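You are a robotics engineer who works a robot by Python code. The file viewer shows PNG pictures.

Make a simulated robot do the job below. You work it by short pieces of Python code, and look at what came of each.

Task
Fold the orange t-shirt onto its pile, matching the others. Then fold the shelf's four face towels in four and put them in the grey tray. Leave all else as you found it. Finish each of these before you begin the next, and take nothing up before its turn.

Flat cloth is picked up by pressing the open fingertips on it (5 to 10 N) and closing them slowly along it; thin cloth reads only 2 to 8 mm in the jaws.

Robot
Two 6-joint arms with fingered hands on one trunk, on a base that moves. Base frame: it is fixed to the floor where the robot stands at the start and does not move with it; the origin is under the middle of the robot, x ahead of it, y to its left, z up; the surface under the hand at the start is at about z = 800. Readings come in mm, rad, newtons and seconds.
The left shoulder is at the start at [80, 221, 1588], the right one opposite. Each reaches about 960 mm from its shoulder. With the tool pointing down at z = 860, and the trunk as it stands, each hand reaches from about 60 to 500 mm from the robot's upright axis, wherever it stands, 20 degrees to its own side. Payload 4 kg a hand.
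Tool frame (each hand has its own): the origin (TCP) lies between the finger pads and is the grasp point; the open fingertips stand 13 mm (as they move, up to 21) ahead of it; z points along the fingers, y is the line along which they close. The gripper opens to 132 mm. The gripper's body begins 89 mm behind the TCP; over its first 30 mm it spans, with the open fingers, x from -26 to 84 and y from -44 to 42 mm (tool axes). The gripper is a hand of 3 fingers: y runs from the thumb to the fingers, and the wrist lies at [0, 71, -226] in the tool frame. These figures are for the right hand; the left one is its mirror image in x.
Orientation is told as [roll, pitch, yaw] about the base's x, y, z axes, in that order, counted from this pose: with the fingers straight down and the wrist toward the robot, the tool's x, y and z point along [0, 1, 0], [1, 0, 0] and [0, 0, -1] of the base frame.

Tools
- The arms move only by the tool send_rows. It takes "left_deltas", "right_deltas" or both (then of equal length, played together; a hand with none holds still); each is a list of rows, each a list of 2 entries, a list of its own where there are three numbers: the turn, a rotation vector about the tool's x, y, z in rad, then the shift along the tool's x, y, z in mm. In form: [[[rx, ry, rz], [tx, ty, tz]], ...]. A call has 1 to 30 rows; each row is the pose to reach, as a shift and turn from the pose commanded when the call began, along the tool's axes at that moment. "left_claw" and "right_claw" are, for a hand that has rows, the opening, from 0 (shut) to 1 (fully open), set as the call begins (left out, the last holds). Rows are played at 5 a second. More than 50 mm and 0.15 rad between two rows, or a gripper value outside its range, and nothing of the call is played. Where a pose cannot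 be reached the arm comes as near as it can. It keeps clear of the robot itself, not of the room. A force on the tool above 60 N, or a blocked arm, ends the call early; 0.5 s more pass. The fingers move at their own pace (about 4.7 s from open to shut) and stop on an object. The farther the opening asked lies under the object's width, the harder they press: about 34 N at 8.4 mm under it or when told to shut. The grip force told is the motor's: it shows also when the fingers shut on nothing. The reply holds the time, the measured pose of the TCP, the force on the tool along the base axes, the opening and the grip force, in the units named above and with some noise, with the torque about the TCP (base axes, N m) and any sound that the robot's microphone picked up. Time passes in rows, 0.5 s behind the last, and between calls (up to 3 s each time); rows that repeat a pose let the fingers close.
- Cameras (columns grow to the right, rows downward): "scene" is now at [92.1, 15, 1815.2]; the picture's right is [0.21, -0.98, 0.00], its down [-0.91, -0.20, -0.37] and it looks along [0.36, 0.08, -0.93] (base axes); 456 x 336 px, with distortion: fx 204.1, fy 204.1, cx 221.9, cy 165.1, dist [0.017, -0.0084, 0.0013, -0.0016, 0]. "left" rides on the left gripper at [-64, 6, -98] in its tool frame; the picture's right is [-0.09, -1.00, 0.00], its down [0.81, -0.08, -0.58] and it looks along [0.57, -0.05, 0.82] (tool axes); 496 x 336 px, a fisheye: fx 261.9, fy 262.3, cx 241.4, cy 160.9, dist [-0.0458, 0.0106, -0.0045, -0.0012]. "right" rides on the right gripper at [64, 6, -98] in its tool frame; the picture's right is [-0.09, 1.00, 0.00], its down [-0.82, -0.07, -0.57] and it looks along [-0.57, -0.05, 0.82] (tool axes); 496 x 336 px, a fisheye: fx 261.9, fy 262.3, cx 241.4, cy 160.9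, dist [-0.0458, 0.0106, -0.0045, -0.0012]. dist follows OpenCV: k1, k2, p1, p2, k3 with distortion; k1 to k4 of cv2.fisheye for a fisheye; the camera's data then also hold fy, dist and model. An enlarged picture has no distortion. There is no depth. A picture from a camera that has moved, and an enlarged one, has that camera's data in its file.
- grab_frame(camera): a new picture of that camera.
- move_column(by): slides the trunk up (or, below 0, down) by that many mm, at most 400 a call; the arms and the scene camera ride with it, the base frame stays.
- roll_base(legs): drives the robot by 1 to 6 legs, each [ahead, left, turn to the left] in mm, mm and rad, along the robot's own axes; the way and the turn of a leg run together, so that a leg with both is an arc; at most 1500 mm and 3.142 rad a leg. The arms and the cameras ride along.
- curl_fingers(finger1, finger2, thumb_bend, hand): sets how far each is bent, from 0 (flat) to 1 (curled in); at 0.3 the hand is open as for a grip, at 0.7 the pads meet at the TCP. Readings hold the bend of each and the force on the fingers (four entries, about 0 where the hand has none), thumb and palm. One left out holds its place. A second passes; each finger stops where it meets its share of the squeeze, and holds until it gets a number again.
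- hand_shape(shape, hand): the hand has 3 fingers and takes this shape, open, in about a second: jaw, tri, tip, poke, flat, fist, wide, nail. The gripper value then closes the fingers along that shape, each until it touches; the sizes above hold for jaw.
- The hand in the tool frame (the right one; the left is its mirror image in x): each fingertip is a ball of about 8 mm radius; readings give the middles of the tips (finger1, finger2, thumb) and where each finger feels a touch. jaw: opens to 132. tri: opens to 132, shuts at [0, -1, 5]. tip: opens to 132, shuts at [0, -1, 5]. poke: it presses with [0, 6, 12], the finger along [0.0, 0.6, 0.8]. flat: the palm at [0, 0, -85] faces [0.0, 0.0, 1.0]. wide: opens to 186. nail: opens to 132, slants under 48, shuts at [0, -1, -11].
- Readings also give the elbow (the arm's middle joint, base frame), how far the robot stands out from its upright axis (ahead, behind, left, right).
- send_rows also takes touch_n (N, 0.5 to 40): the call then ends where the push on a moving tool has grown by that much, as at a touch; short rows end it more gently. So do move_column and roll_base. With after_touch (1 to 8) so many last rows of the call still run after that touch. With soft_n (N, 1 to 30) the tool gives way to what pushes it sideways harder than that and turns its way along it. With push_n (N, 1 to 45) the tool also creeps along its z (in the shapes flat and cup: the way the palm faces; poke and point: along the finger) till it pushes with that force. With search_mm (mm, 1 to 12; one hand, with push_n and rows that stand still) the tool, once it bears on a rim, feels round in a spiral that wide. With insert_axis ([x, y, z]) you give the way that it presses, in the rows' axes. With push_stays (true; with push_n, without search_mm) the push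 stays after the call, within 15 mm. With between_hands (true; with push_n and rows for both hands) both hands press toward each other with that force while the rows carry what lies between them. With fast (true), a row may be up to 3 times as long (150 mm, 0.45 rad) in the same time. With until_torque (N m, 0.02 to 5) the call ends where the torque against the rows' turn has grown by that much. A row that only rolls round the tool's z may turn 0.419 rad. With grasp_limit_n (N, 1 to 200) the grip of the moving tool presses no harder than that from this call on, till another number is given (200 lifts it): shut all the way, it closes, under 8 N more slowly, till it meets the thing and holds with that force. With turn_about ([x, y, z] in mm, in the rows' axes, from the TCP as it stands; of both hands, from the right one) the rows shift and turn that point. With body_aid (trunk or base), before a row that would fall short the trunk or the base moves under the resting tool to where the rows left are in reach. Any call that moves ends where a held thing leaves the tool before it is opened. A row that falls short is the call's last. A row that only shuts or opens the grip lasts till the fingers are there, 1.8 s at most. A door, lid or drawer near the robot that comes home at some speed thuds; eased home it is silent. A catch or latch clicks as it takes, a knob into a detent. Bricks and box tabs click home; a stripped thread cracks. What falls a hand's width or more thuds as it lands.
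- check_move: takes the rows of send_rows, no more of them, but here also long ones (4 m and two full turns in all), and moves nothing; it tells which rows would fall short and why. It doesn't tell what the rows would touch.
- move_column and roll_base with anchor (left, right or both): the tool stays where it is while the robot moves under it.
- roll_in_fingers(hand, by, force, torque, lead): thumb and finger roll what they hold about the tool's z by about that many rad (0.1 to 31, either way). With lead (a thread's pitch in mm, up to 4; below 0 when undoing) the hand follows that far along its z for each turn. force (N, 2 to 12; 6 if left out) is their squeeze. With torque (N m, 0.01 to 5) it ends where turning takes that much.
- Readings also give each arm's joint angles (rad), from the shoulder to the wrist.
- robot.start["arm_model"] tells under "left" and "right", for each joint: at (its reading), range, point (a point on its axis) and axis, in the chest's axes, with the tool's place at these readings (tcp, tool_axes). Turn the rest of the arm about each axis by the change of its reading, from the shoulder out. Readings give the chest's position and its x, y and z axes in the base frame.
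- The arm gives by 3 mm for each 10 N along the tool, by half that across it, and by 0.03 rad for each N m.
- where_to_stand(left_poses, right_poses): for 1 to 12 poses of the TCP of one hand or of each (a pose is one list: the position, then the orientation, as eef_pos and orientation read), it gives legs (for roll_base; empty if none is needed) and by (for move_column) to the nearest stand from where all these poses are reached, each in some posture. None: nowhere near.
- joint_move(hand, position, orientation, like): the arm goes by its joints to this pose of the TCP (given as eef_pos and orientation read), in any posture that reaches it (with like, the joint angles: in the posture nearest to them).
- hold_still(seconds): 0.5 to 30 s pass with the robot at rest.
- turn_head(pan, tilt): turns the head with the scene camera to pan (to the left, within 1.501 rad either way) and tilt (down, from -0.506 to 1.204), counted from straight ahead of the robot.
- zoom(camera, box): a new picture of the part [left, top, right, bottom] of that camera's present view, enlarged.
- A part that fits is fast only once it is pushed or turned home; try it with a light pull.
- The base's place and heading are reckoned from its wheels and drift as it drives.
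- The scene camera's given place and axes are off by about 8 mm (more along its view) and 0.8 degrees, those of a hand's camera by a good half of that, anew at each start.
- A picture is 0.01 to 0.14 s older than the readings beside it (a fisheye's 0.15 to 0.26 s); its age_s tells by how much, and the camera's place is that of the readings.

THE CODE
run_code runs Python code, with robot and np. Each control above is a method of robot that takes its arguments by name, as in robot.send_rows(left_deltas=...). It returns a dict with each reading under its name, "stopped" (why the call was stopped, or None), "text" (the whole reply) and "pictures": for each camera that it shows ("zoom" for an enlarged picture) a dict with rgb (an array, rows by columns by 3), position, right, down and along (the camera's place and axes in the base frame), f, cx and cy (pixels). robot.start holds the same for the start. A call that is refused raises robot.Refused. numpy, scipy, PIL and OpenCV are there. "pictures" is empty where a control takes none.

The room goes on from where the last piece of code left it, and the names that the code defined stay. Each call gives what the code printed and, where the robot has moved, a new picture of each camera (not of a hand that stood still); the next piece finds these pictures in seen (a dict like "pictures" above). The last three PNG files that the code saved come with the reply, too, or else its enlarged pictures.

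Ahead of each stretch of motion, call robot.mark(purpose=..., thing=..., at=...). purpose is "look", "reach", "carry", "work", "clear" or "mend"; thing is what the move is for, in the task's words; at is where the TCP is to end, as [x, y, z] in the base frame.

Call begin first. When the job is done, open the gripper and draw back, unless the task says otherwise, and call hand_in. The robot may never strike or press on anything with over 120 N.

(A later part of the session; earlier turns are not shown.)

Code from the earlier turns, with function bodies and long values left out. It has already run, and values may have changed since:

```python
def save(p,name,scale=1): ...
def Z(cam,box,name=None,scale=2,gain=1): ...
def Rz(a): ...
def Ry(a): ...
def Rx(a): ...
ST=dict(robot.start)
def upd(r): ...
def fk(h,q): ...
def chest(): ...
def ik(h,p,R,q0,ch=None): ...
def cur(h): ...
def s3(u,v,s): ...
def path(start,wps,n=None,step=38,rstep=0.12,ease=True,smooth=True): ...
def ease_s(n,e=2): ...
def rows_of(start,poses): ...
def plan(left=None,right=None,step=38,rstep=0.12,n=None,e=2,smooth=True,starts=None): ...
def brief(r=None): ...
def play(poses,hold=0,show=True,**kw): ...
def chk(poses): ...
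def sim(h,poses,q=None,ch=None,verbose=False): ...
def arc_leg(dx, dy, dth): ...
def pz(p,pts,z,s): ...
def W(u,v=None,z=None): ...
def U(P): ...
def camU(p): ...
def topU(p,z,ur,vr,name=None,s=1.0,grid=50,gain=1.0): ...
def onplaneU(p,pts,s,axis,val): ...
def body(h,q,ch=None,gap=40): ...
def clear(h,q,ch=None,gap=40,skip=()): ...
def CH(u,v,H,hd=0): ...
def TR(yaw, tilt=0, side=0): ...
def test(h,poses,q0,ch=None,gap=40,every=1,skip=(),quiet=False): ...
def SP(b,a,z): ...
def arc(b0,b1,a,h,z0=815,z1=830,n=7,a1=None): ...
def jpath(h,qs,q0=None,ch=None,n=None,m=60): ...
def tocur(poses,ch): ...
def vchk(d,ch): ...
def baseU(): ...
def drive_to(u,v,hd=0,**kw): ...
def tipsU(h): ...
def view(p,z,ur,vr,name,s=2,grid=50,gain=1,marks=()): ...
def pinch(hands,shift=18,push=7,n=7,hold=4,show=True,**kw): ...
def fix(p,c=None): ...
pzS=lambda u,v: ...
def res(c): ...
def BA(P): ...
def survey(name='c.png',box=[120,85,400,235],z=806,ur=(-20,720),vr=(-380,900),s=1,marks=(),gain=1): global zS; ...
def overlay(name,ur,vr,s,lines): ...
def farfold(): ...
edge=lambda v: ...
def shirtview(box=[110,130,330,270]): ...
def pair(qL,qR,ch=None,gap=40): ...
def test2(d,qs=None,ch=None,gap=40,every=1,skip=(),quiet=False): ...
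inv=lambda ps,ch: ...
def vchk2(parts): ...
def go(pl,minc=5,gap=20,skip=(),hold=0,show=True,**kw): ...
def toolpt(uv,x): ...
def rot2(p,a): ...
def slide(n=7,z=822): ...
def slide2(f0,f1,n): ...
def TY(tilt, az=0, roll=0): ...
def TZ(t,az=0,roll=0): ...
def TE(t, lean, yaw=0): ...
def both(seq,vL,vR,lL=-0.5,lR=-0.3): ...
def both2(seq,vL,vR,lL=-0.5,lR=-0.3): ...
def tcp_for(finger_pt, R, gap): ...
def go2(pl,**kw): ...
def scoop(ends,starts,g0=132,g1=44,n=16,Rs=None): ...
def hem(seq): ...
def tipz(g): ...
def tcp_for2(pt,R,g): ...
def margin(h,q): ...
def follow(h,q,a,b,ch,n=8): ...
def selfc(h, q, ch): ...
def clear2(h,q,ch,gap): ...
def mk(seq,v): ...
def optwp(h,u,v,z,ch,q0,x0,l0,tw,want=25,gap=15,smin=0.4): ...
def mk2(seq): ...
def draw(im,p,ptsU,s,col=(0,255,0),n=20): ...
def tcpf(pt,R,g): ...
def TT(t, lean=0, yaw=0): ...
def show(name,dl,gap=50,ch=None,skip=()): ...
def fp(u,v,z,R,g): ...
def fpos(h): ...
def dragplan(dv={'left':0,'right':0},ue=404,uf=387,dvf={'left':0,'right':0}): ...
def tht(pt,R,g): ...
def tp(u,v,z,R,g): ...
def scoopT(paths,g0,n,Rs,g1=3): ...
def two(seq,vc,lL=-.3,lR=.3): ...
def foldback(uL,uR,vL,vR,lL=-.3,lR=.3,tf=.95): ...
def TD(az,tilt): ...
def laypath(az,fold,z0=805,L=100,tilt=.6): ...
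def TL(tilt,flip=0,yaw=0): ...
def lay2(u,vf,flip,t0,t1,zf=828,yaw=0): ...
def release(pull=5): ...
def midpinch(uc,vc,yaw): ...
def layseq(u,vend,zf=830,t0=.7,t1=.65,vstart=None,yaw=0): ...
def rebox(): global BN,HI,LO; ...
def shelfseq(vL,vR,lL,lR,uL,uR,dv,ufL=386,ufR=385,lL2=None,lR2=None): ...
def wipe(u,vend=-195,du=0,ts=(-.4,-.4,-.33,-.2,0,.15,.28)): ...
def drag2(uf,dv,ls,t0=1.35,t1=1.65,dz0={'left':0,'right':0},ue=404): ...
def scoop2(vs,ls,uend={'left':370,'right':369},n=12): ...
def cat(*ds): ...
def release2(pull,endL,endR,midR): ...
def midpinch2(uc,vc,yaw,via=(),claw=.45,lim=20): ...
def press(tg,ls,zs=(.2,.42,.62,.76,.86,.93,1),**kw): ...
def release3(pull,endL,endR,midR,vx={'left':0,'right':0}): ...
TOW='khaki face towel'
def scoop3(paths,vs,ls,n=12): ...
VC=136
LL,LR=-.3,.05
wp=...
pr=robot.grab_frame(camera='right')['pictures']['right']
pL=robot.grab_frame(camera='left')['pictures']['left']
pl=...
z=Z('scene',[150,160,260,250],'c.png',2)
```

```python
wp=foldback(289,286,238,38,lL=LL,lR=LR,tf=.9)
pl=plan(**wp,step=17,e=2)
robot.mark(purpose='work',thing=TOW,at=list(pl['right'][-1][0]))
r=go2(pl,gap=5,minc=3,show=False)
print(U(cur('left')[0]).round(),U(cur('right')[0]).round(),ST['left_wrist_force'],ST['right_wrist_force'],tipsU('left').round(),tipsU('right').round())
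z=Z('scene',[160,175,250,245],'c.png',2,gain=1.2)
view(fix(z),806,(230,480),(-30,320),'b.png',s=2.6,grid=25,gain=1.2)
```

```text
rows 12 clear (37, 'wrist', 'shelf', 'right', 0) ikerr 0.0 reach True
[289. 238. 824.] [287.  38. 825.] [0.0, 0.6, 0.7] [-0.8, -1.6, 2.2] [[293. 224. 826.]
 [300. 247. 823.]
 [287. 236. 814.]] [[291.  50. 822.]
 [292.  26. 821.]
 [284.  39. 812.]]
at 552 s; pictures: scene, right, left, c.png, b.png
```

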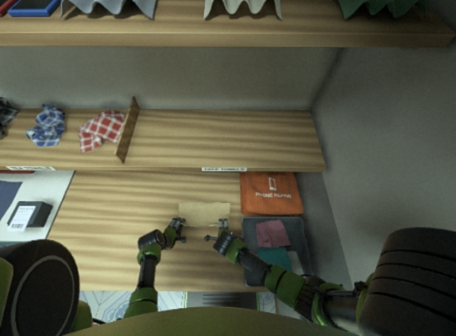

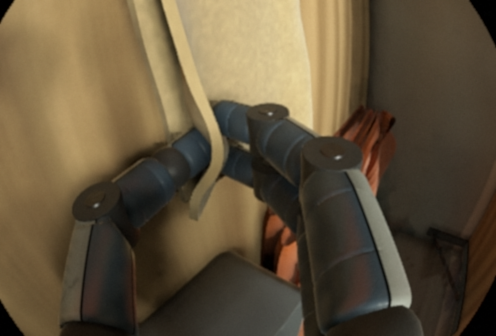

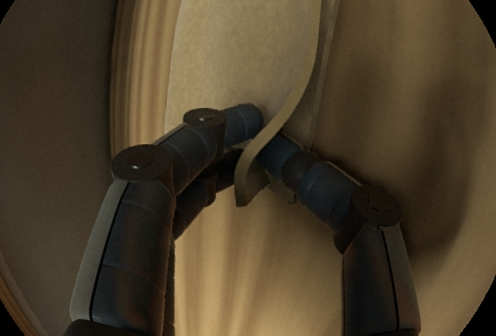

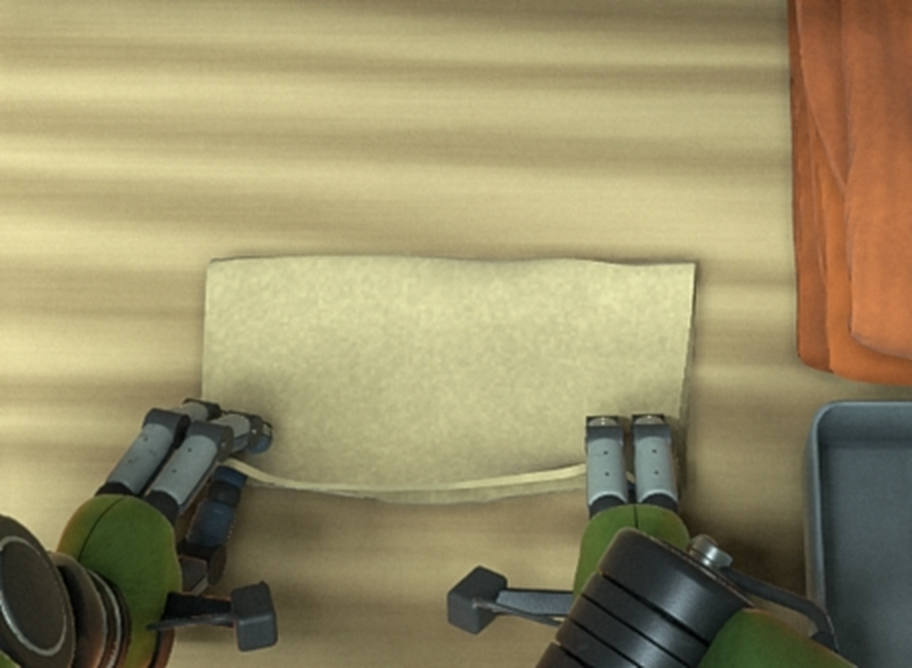

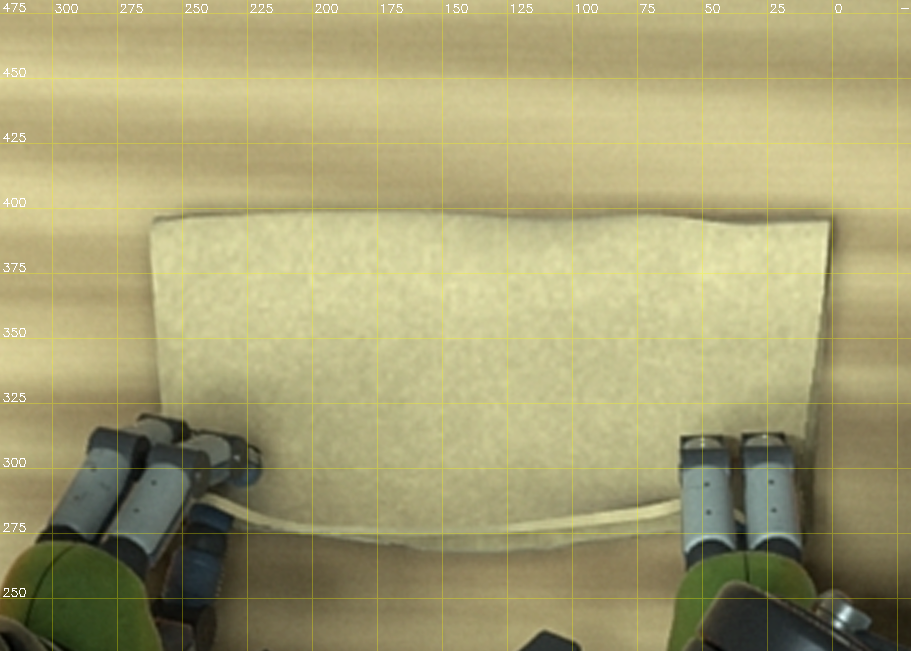

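```python
p2={}
for h,o,l in(('left',1,LL),('right',-1,LR)):
    p,R=cur(h); t0=U(p+R@np.array([0,-9,4.])); z0=817.5
    p2[h]=[tp(t0[0]+du,t0[1]+o*dv,z0+dz,TT(t,l),g) for du,dv,dz,t,g in ((0,0,0,.9,3),(0,0,0,.88,9),(0,1,0,.84,15),(0,4,0,.79,20),(-1,12,0,.73,26),(-2,23,0,.67,26),(-4,35,1,.61,26),(-6,45,5,.55,26))]
endL=[(W(272,292,862),TT(.55,-.22)),(W(295,305,950),TT(.7,-.1))]
midR=[(W(282,-6,866),TT(.4,.08,-.1))]
endR=[(W(288,14,905),TT(.18,.12,-.7))]
p3=plan(left=endL,right=midR+endR,starts={h:p2[h][-1] for h in p2},step=30,rstep=.13,e=2)
pl=cat(p2,p3)
robot.mark(purpose='clear',thing=TOW,at=list(pl['right'][-1][0]))
r=go2(pl,gap=26,minc=3,left_claw=.2,right_claw=.2,show=False)
z=Z('scene',[160,175,250,245],'c.png',2,gain=1.2)
view(fix(z),806,(230,480),(-30,320),'b.png',s=2.6,grid=25,gain=1.2)
z3=Z('right',[60,0,330,130],None)
view(z3,806,(230,480),(-30,320),'a.png',s=2.6,grid=25,gain=1.2)
```

```text
rows 17 clear (21, 'fing', 'trayL', 'right', 9) ikerr 0.0 reach True
at 555 s; pictures: scene, right, left, c.png, b.png, a.png
```

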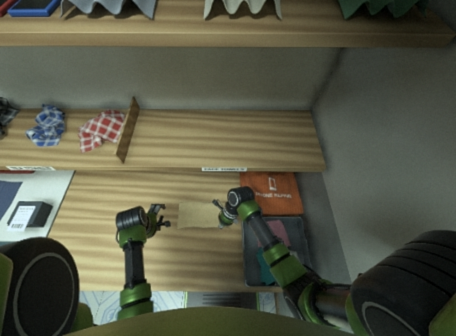

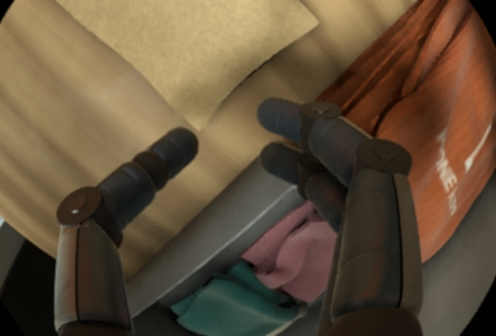

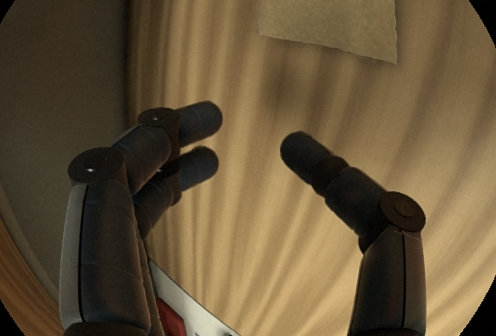

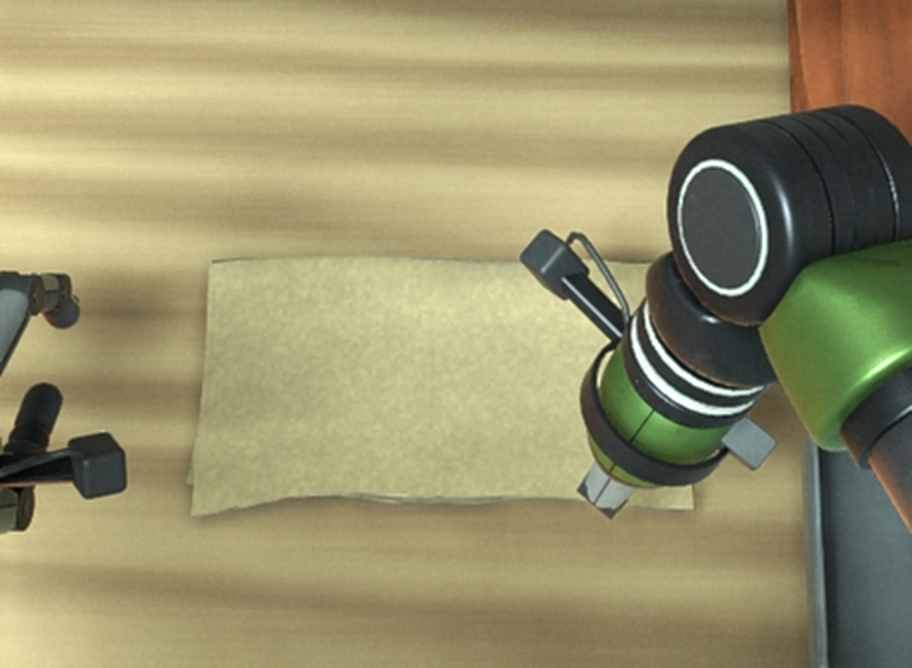

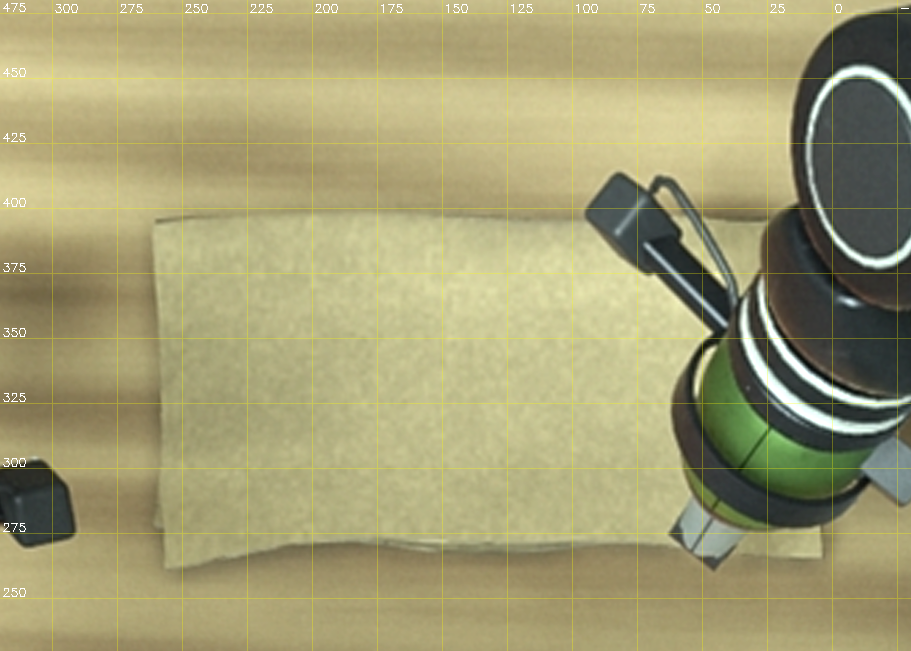

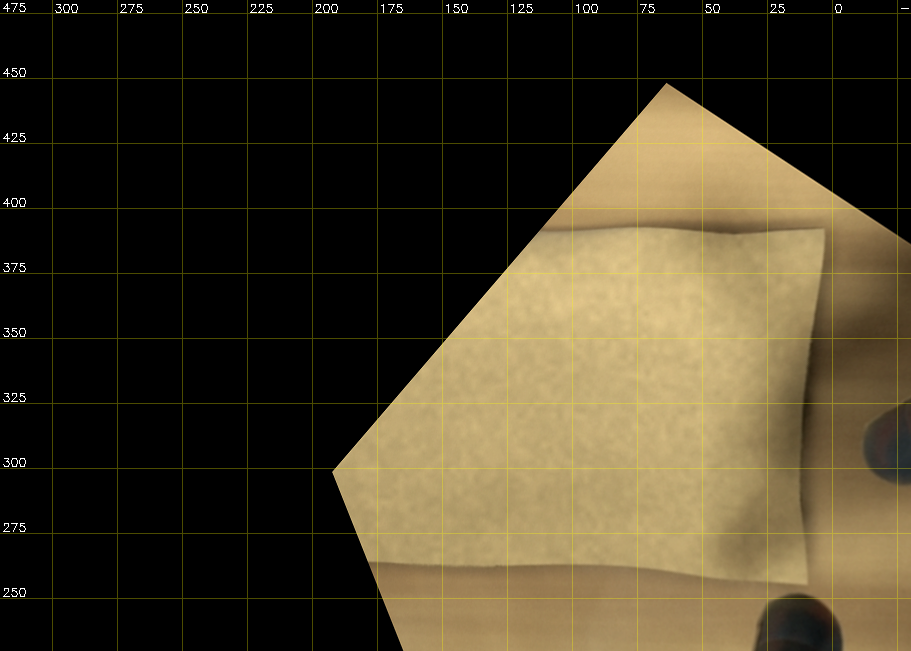

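```python
r=midpinch2(332,127,0,via=[(W(318,90,882),TL(-.03,0,.2))])
z=Z('scene',[160,175,250,245],'c.png',2,gain=1.2)
view(fix(z),806,(230,480),(-30,320),'b.png',s=2.6,grid=25,gain=1.2)
z3=Z('scene',[235,205,325,295],'a.png',2,gain=1.4)
```

```text
rows 12 clear (25, 'flange', 'shelf', 'right', 6) ikerr 0.0 reach True
[[345.  90. 816.]
 [321.  90. 817.]
 [333. 165. 817.]] [0.3, 1.1, 0.8]
[334. 128. 820.] [[346. 117. 815.]
 [322. 118. 814.]
 [333. 136. 817.]] [0.5, 2.0, 6.9] 5.1 20.1 None
at 565 s; pictures: scene, right, c.png, b.png, a.png
```

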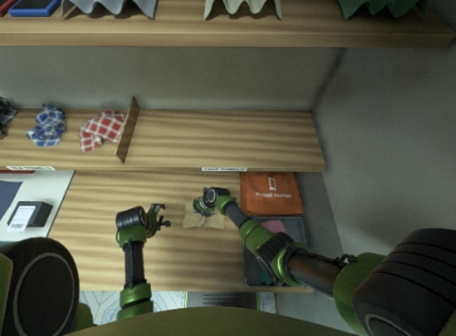

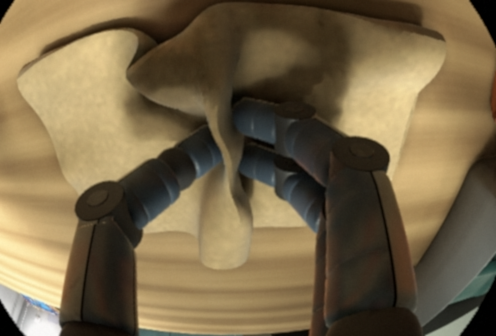

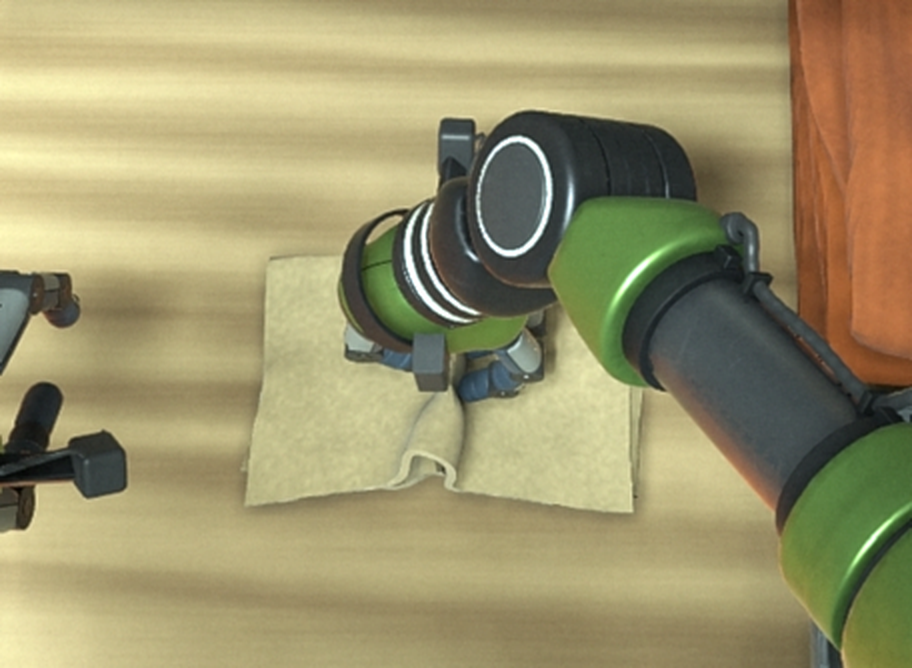

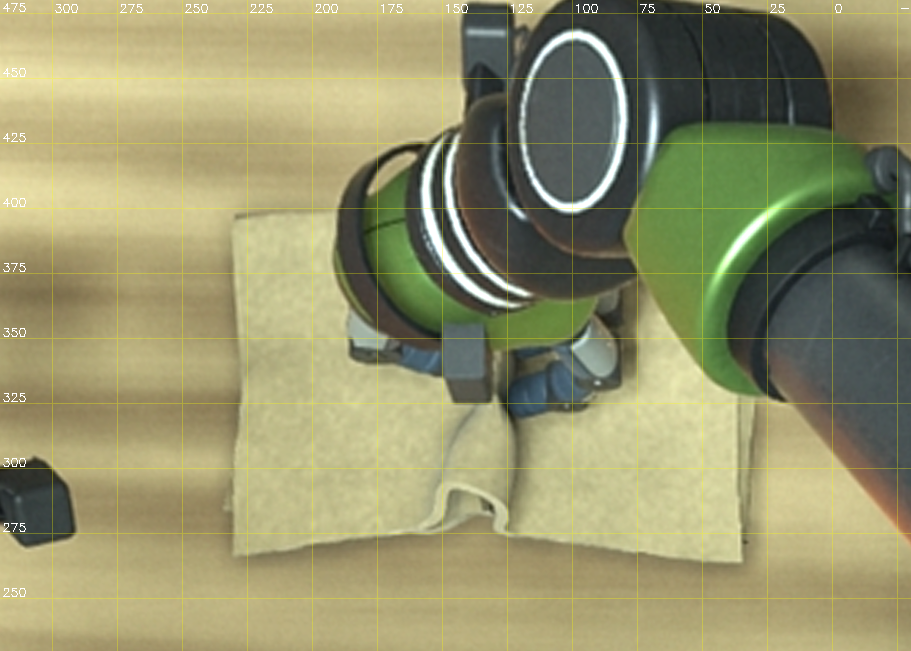

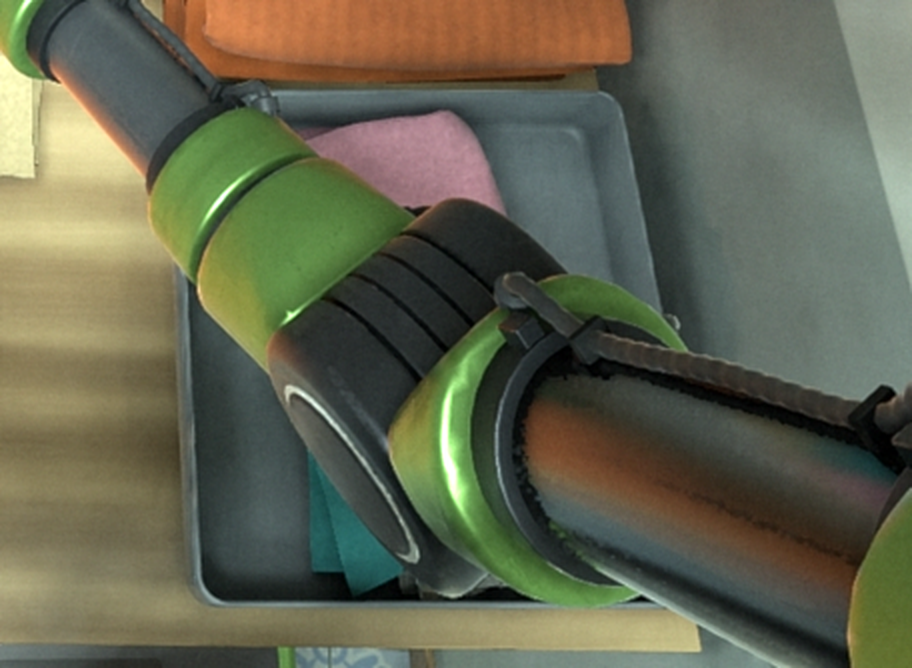

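```python
z=Z('scene',[194,206,216,232],'c.png',2,gain=1.1)
zr=Z('right',[110,20,330,280],'b.png',2,gain=1.2)
print(ST['right_bend'],ST['right_finger forces'])
```

```text
[0.69, 0.69, 0.69] [0.0, 0.1, 0.1, 0.1, 0.0, 0.0]
at 565 s; pictures: c.png, b.png
```

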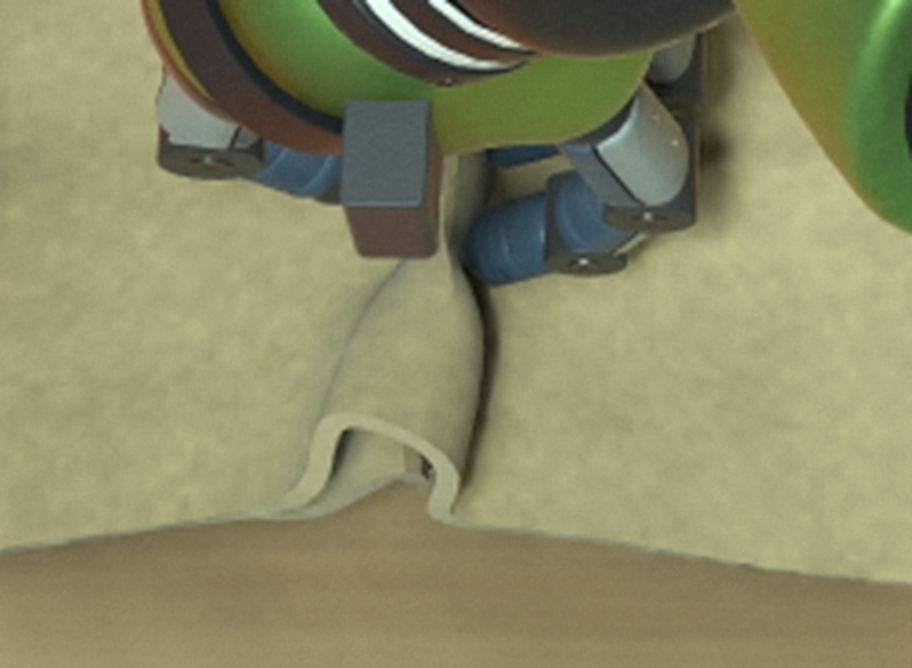

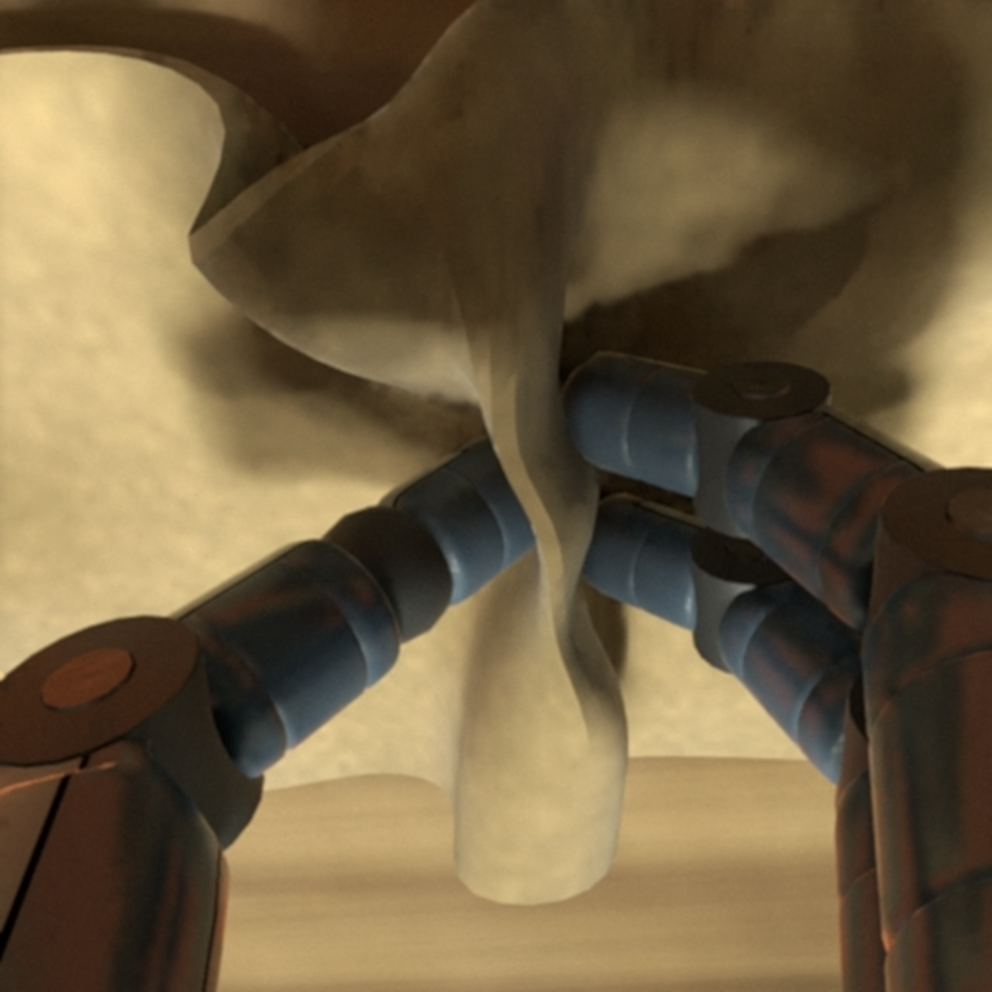

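```python
pl=plan(right=[(W(331,128,845),TL(0)),(W(328,128,885),TL(0))],n=5)
robot.mark(purpose='carry',thing=TOW,at=list(W(232,-195,856)))
r=go2(pl,gap=10,minc=8,show=False)
print(U(cur('right')[0]).round(),ST['right_finger_gap'])
z=Z('scene',[180,190,230,240],'c.png',2,gain=1.1)
```

```text
rows 5 clear (28, 'flange', 'shelf', 'right', 4) ikerr 0.0 reach True
[327. 126. 881.] 4.8
at 566 s; pictures: scene, right, c.png
```

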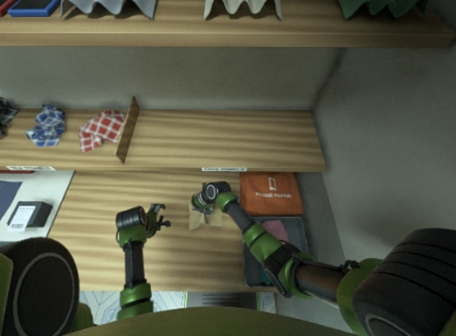

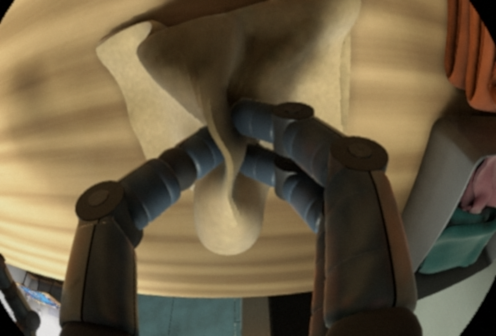

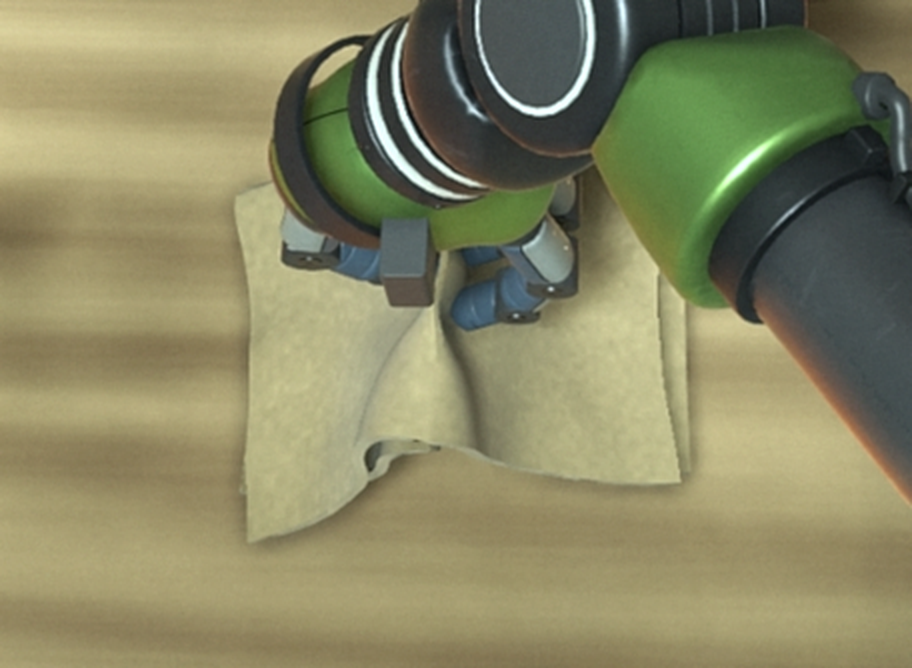

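```python
wp=[(W(325,126,940),TL(0)),(W(290,95,978),TL(-.08)),(W(240,36,982),TL(-.2))]
pl=plan(right=wp,step=25,e=3)
r=go2(pl,gap=10,minc=8,show=False)
print(U(cur('right')[0]).round(),ST['right_finger_gap'])
z=Z('scene',[195,185,305,270],'c.png',2,gain=1.2)
```

```text
rows 11 clear (14, 'wrist', 'shelf', 'right', 2) ikerr 0.0 reach True
[240.  36. 982.] 4.6
at 570 s; pictures: scene, right, c.png
```

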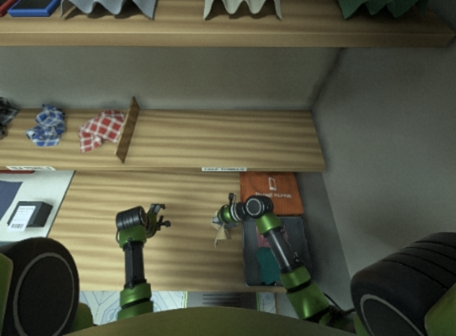

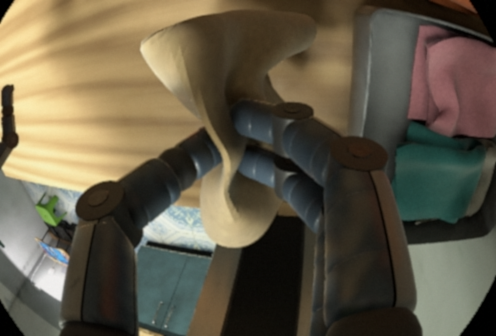

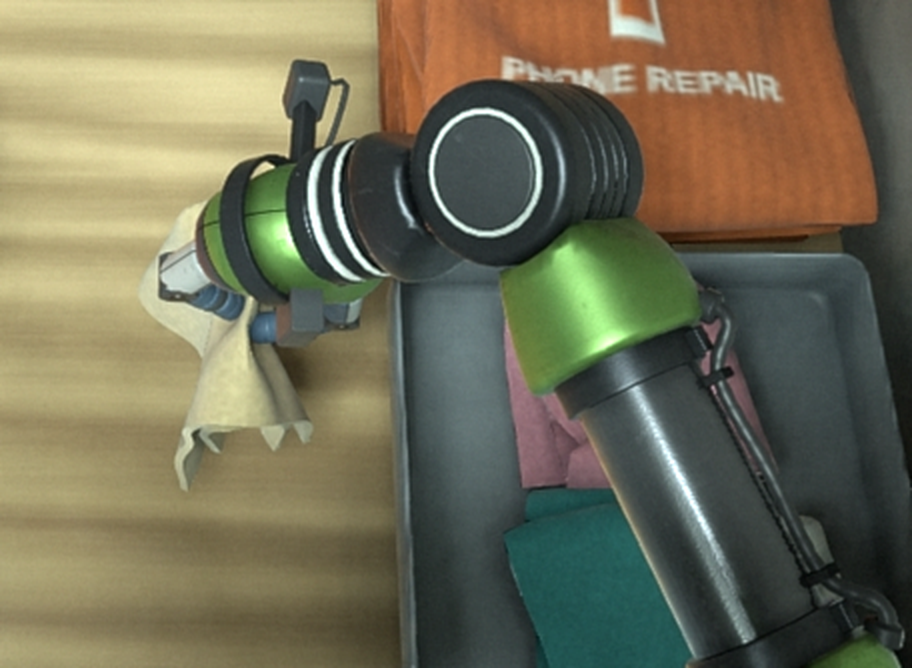

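```python
wp=[(W(u,v,z),TL(t)) for u,v,z,t in ((233,6,952,-.22),(232,-28,935,-.22),(232,-68,918,-.17),(232,-113,894,-.08),(232,-158,873,0),(232,-193,856,.07))]
pl=plan(right=wp,step=17,rstep=.08,e=2)
r=go2(pl,gap=10,minc=8,show=False)
print(U(cur('right')[0]).round(),ST['right_finger_gap'],ST['right_wrist_force'],ST['right_joint angles'],tipsU('right').round())
z=Z('scene',[235,200,325,290],'c.png',2,gain=1.3)
r=robot.grab_frame(camera='right'); save(r['pictures']['right'],'b.png',2)
```

```text
rows 18 clear (24, 'wrist', 'right', 'right', 17) ikerr 0.0 reach True
[ 232. -192.  856.] 4.6 [0.7, 1.7, 1.4] [0.3, -0.307, 0.0, 1.616, 0.595, -1.531, 1.18] [[ 244. -202.  852.]
 [ 221. -202.  851.]
 [ 232. -186.  854.]]
at 575 s; pictures: scene, right, c.png, b.png
```

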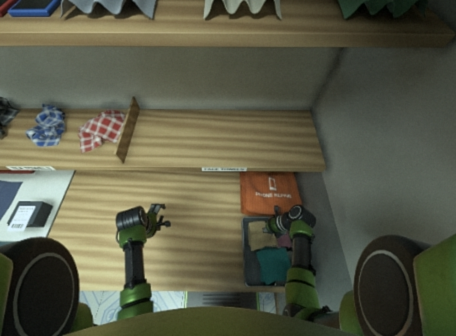

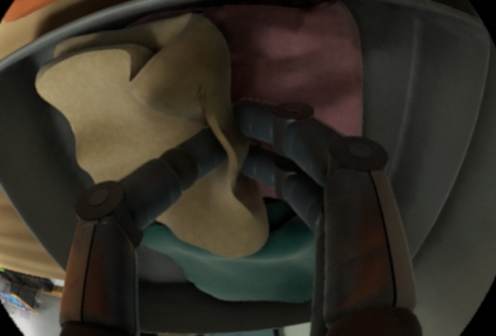

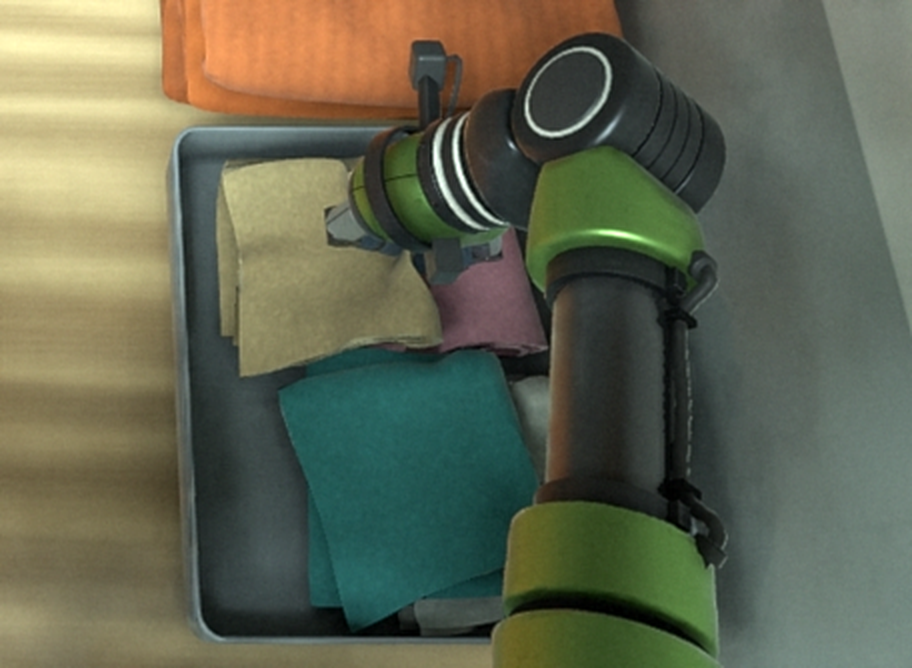

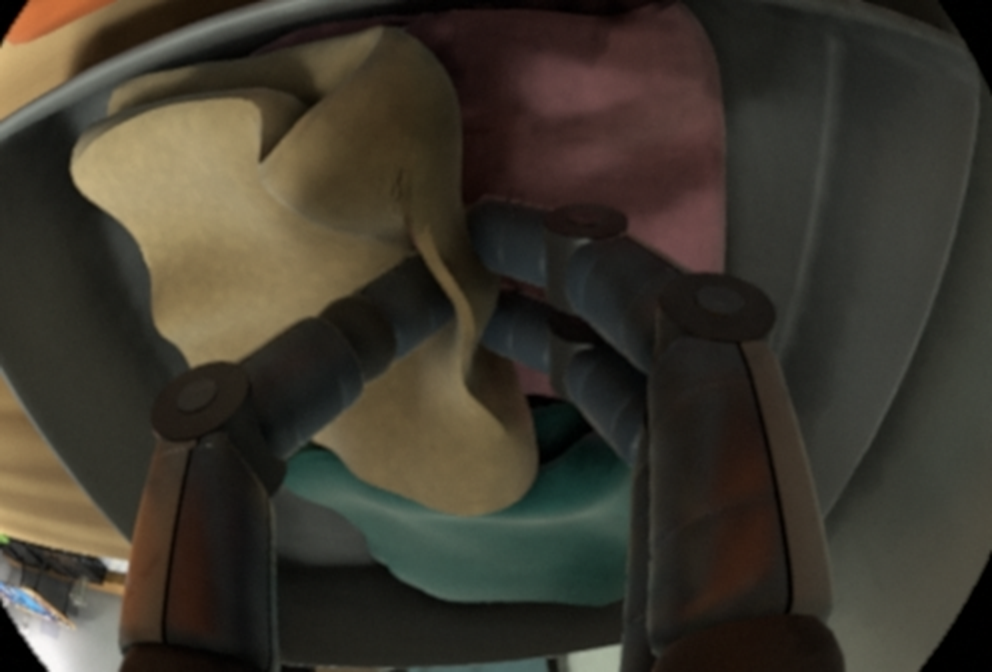

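```python
seq=[(-187,855,.08,10),(-190,858,.10,15),(-196,861,.14,21),(-204,862,.19,26),(-213,862,.24,32),(-222,862,.29,37),(-230,865,.33,43),(-235,877,.37,48),(-232,901,.37,54),(-218,930,.33,59),(-192,957,.27,65),(-165,975,.2,70),(-152,981,.17,70)]
pl={'right':[tp(232-max(0,z-900)*.4,v,z,TL(t),g) for v,z,t,g in seq]}
robot.mark(purpose='clear',thing=TOW,at=list(pl['right'][-1][0]))
r=go2(pl,gap=55,minc=3,right_claw=.53,show=False)
print(U(cur('right')[0]).round(), ST['right_wrist_force'],ST['right_finger_gap'])
z=Z('scene',[235,200,325,290],'a.png',2,gain=1.3)
z2=Z('right',[30,0,330,250],'b.png',2,gain=1.6)
view(z2,830,(10,320),(-350,-40),'c.png',s=3,grid=25,gain=1.6)
```

```text
rows 13 clear (16, 'wrist', 'right', 'right', 6) ikerr 0.0 reach True
[ 199. -195.  992.] [0.7, -0.1, -0.4] 69.9
at 578 s; pictures: scene, right, a.png, b.png, c.png
```

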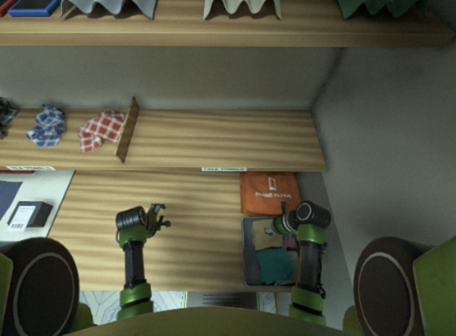

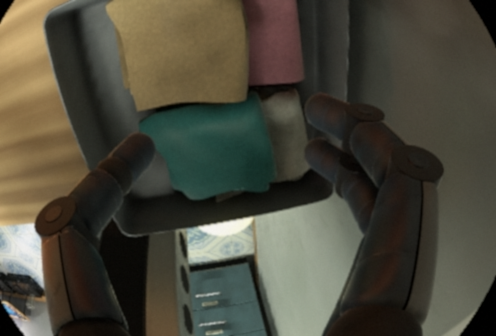

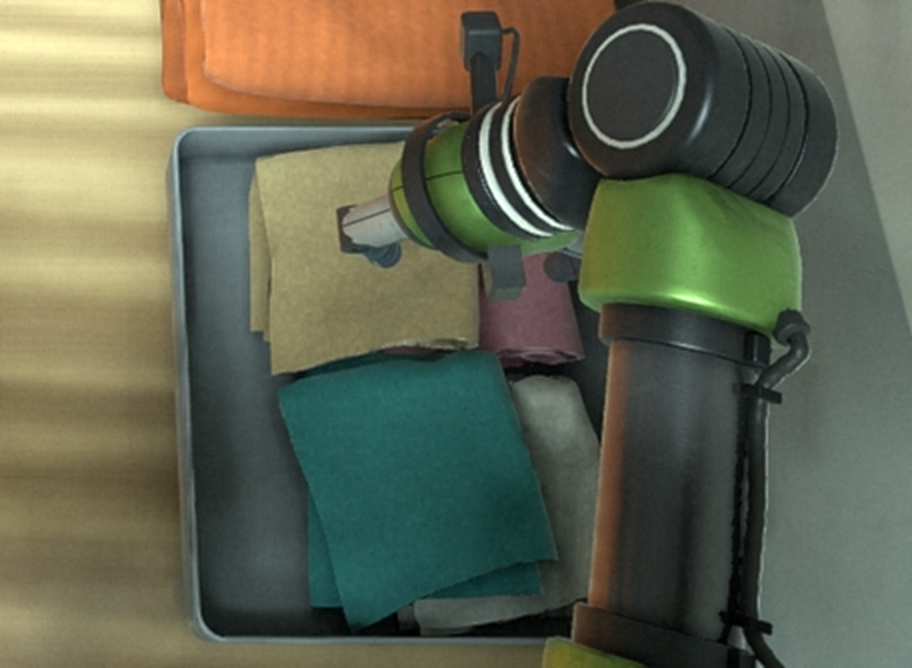

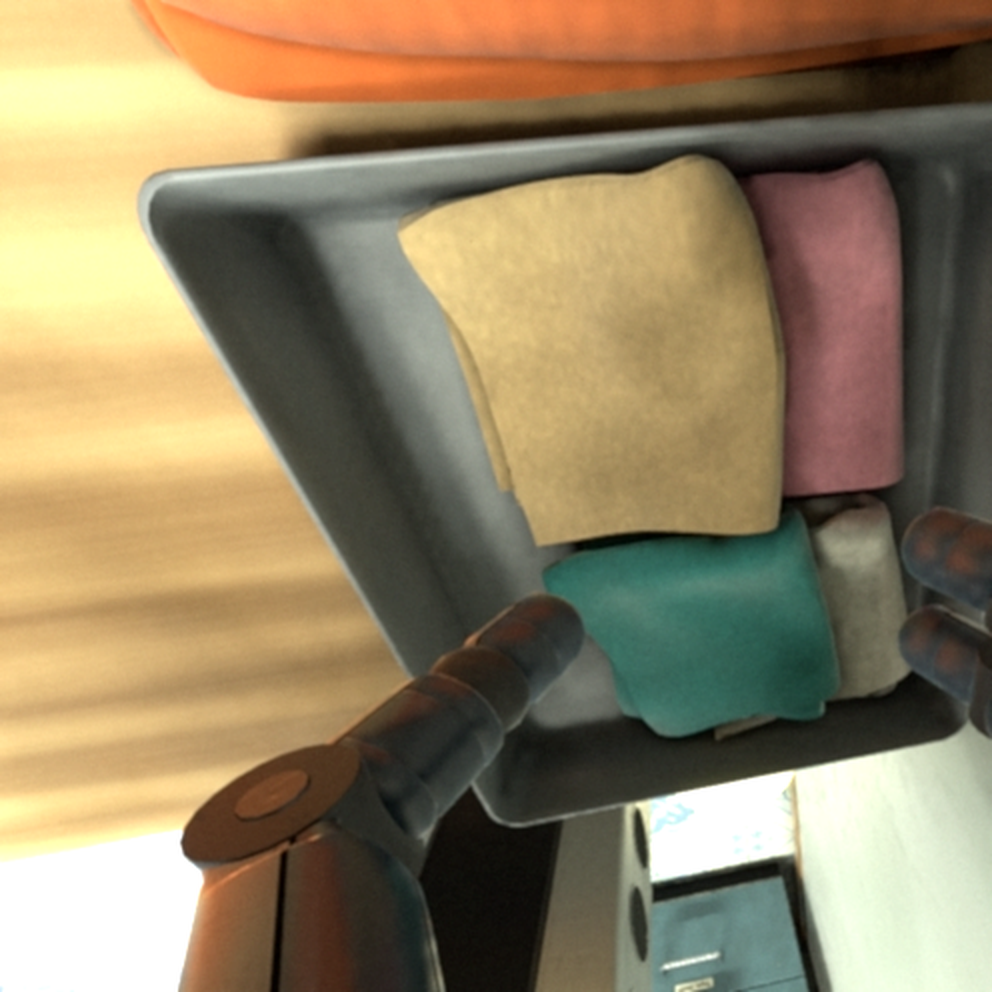

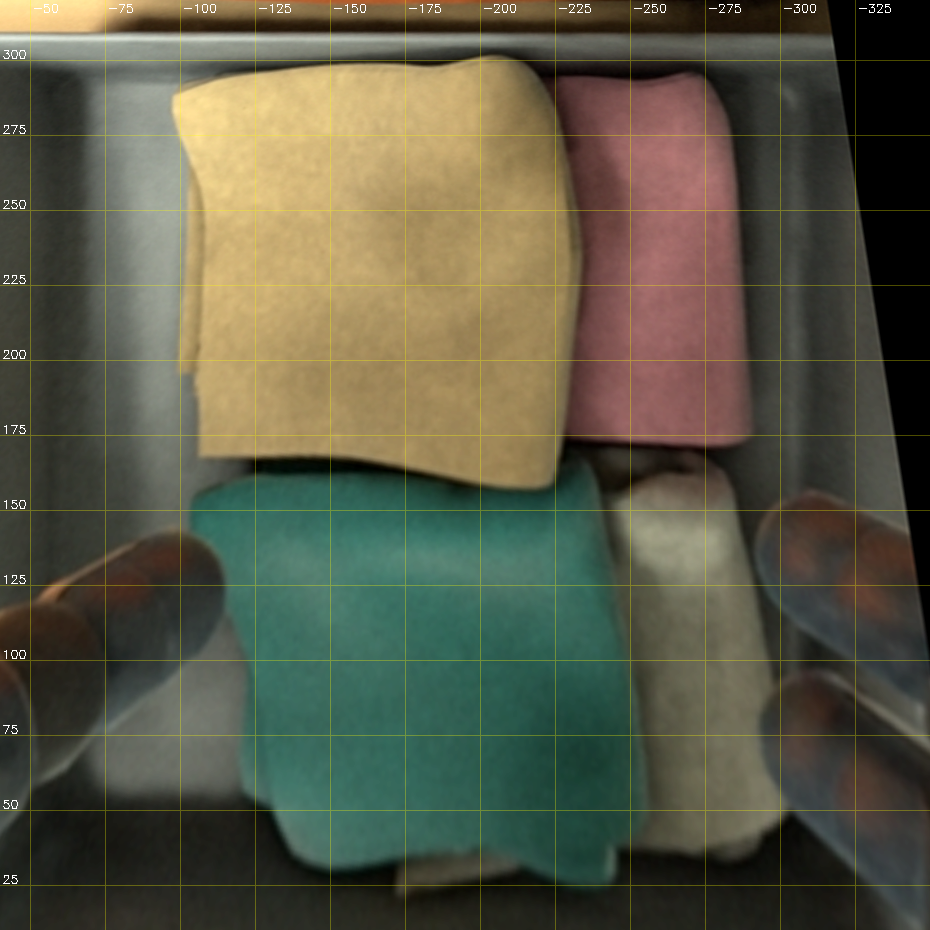

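```python
pl=plan(left=[(W(262,270,1040),TT(.55,0))],right=[(W(215,-130,1030),TT(.12,.05,-1.0)),(W(258,10,1050),TT(.5,.1,-.1))],step=34,rstep=.12,e=3)
robot.mark(purpose='clear',thing='face towels in the grey tray',at=list(pl['right'][-1][0]))
r=go2(pl,gap=110,minc=8,right_claw=1.0,left_claw=1.0,show=False)
print(U(cur('left')[0]).round(),U(cur('right')[0]).round(),ST['left_finger_gap'],ST['right_finger_gap'])
z=Z('scene',[225,160,335,295],'a.png',2,gain=1.3)
save(robot.start['pictures']['scene'],'b.png',2)
save(robot.grab_frame(camera='scene')['pictures']['scene'],'c.png',2)
```

```text
rows 17 clear (43, 'wrist', 'right', 'right', 0) ikerr 3.4 reach True
[ 262.  270. 1040.] [ 258.    9. 1050.] 131.1 131.8
at 582 s; pictures: scene, right, left, a.png, b.png, c.png
```

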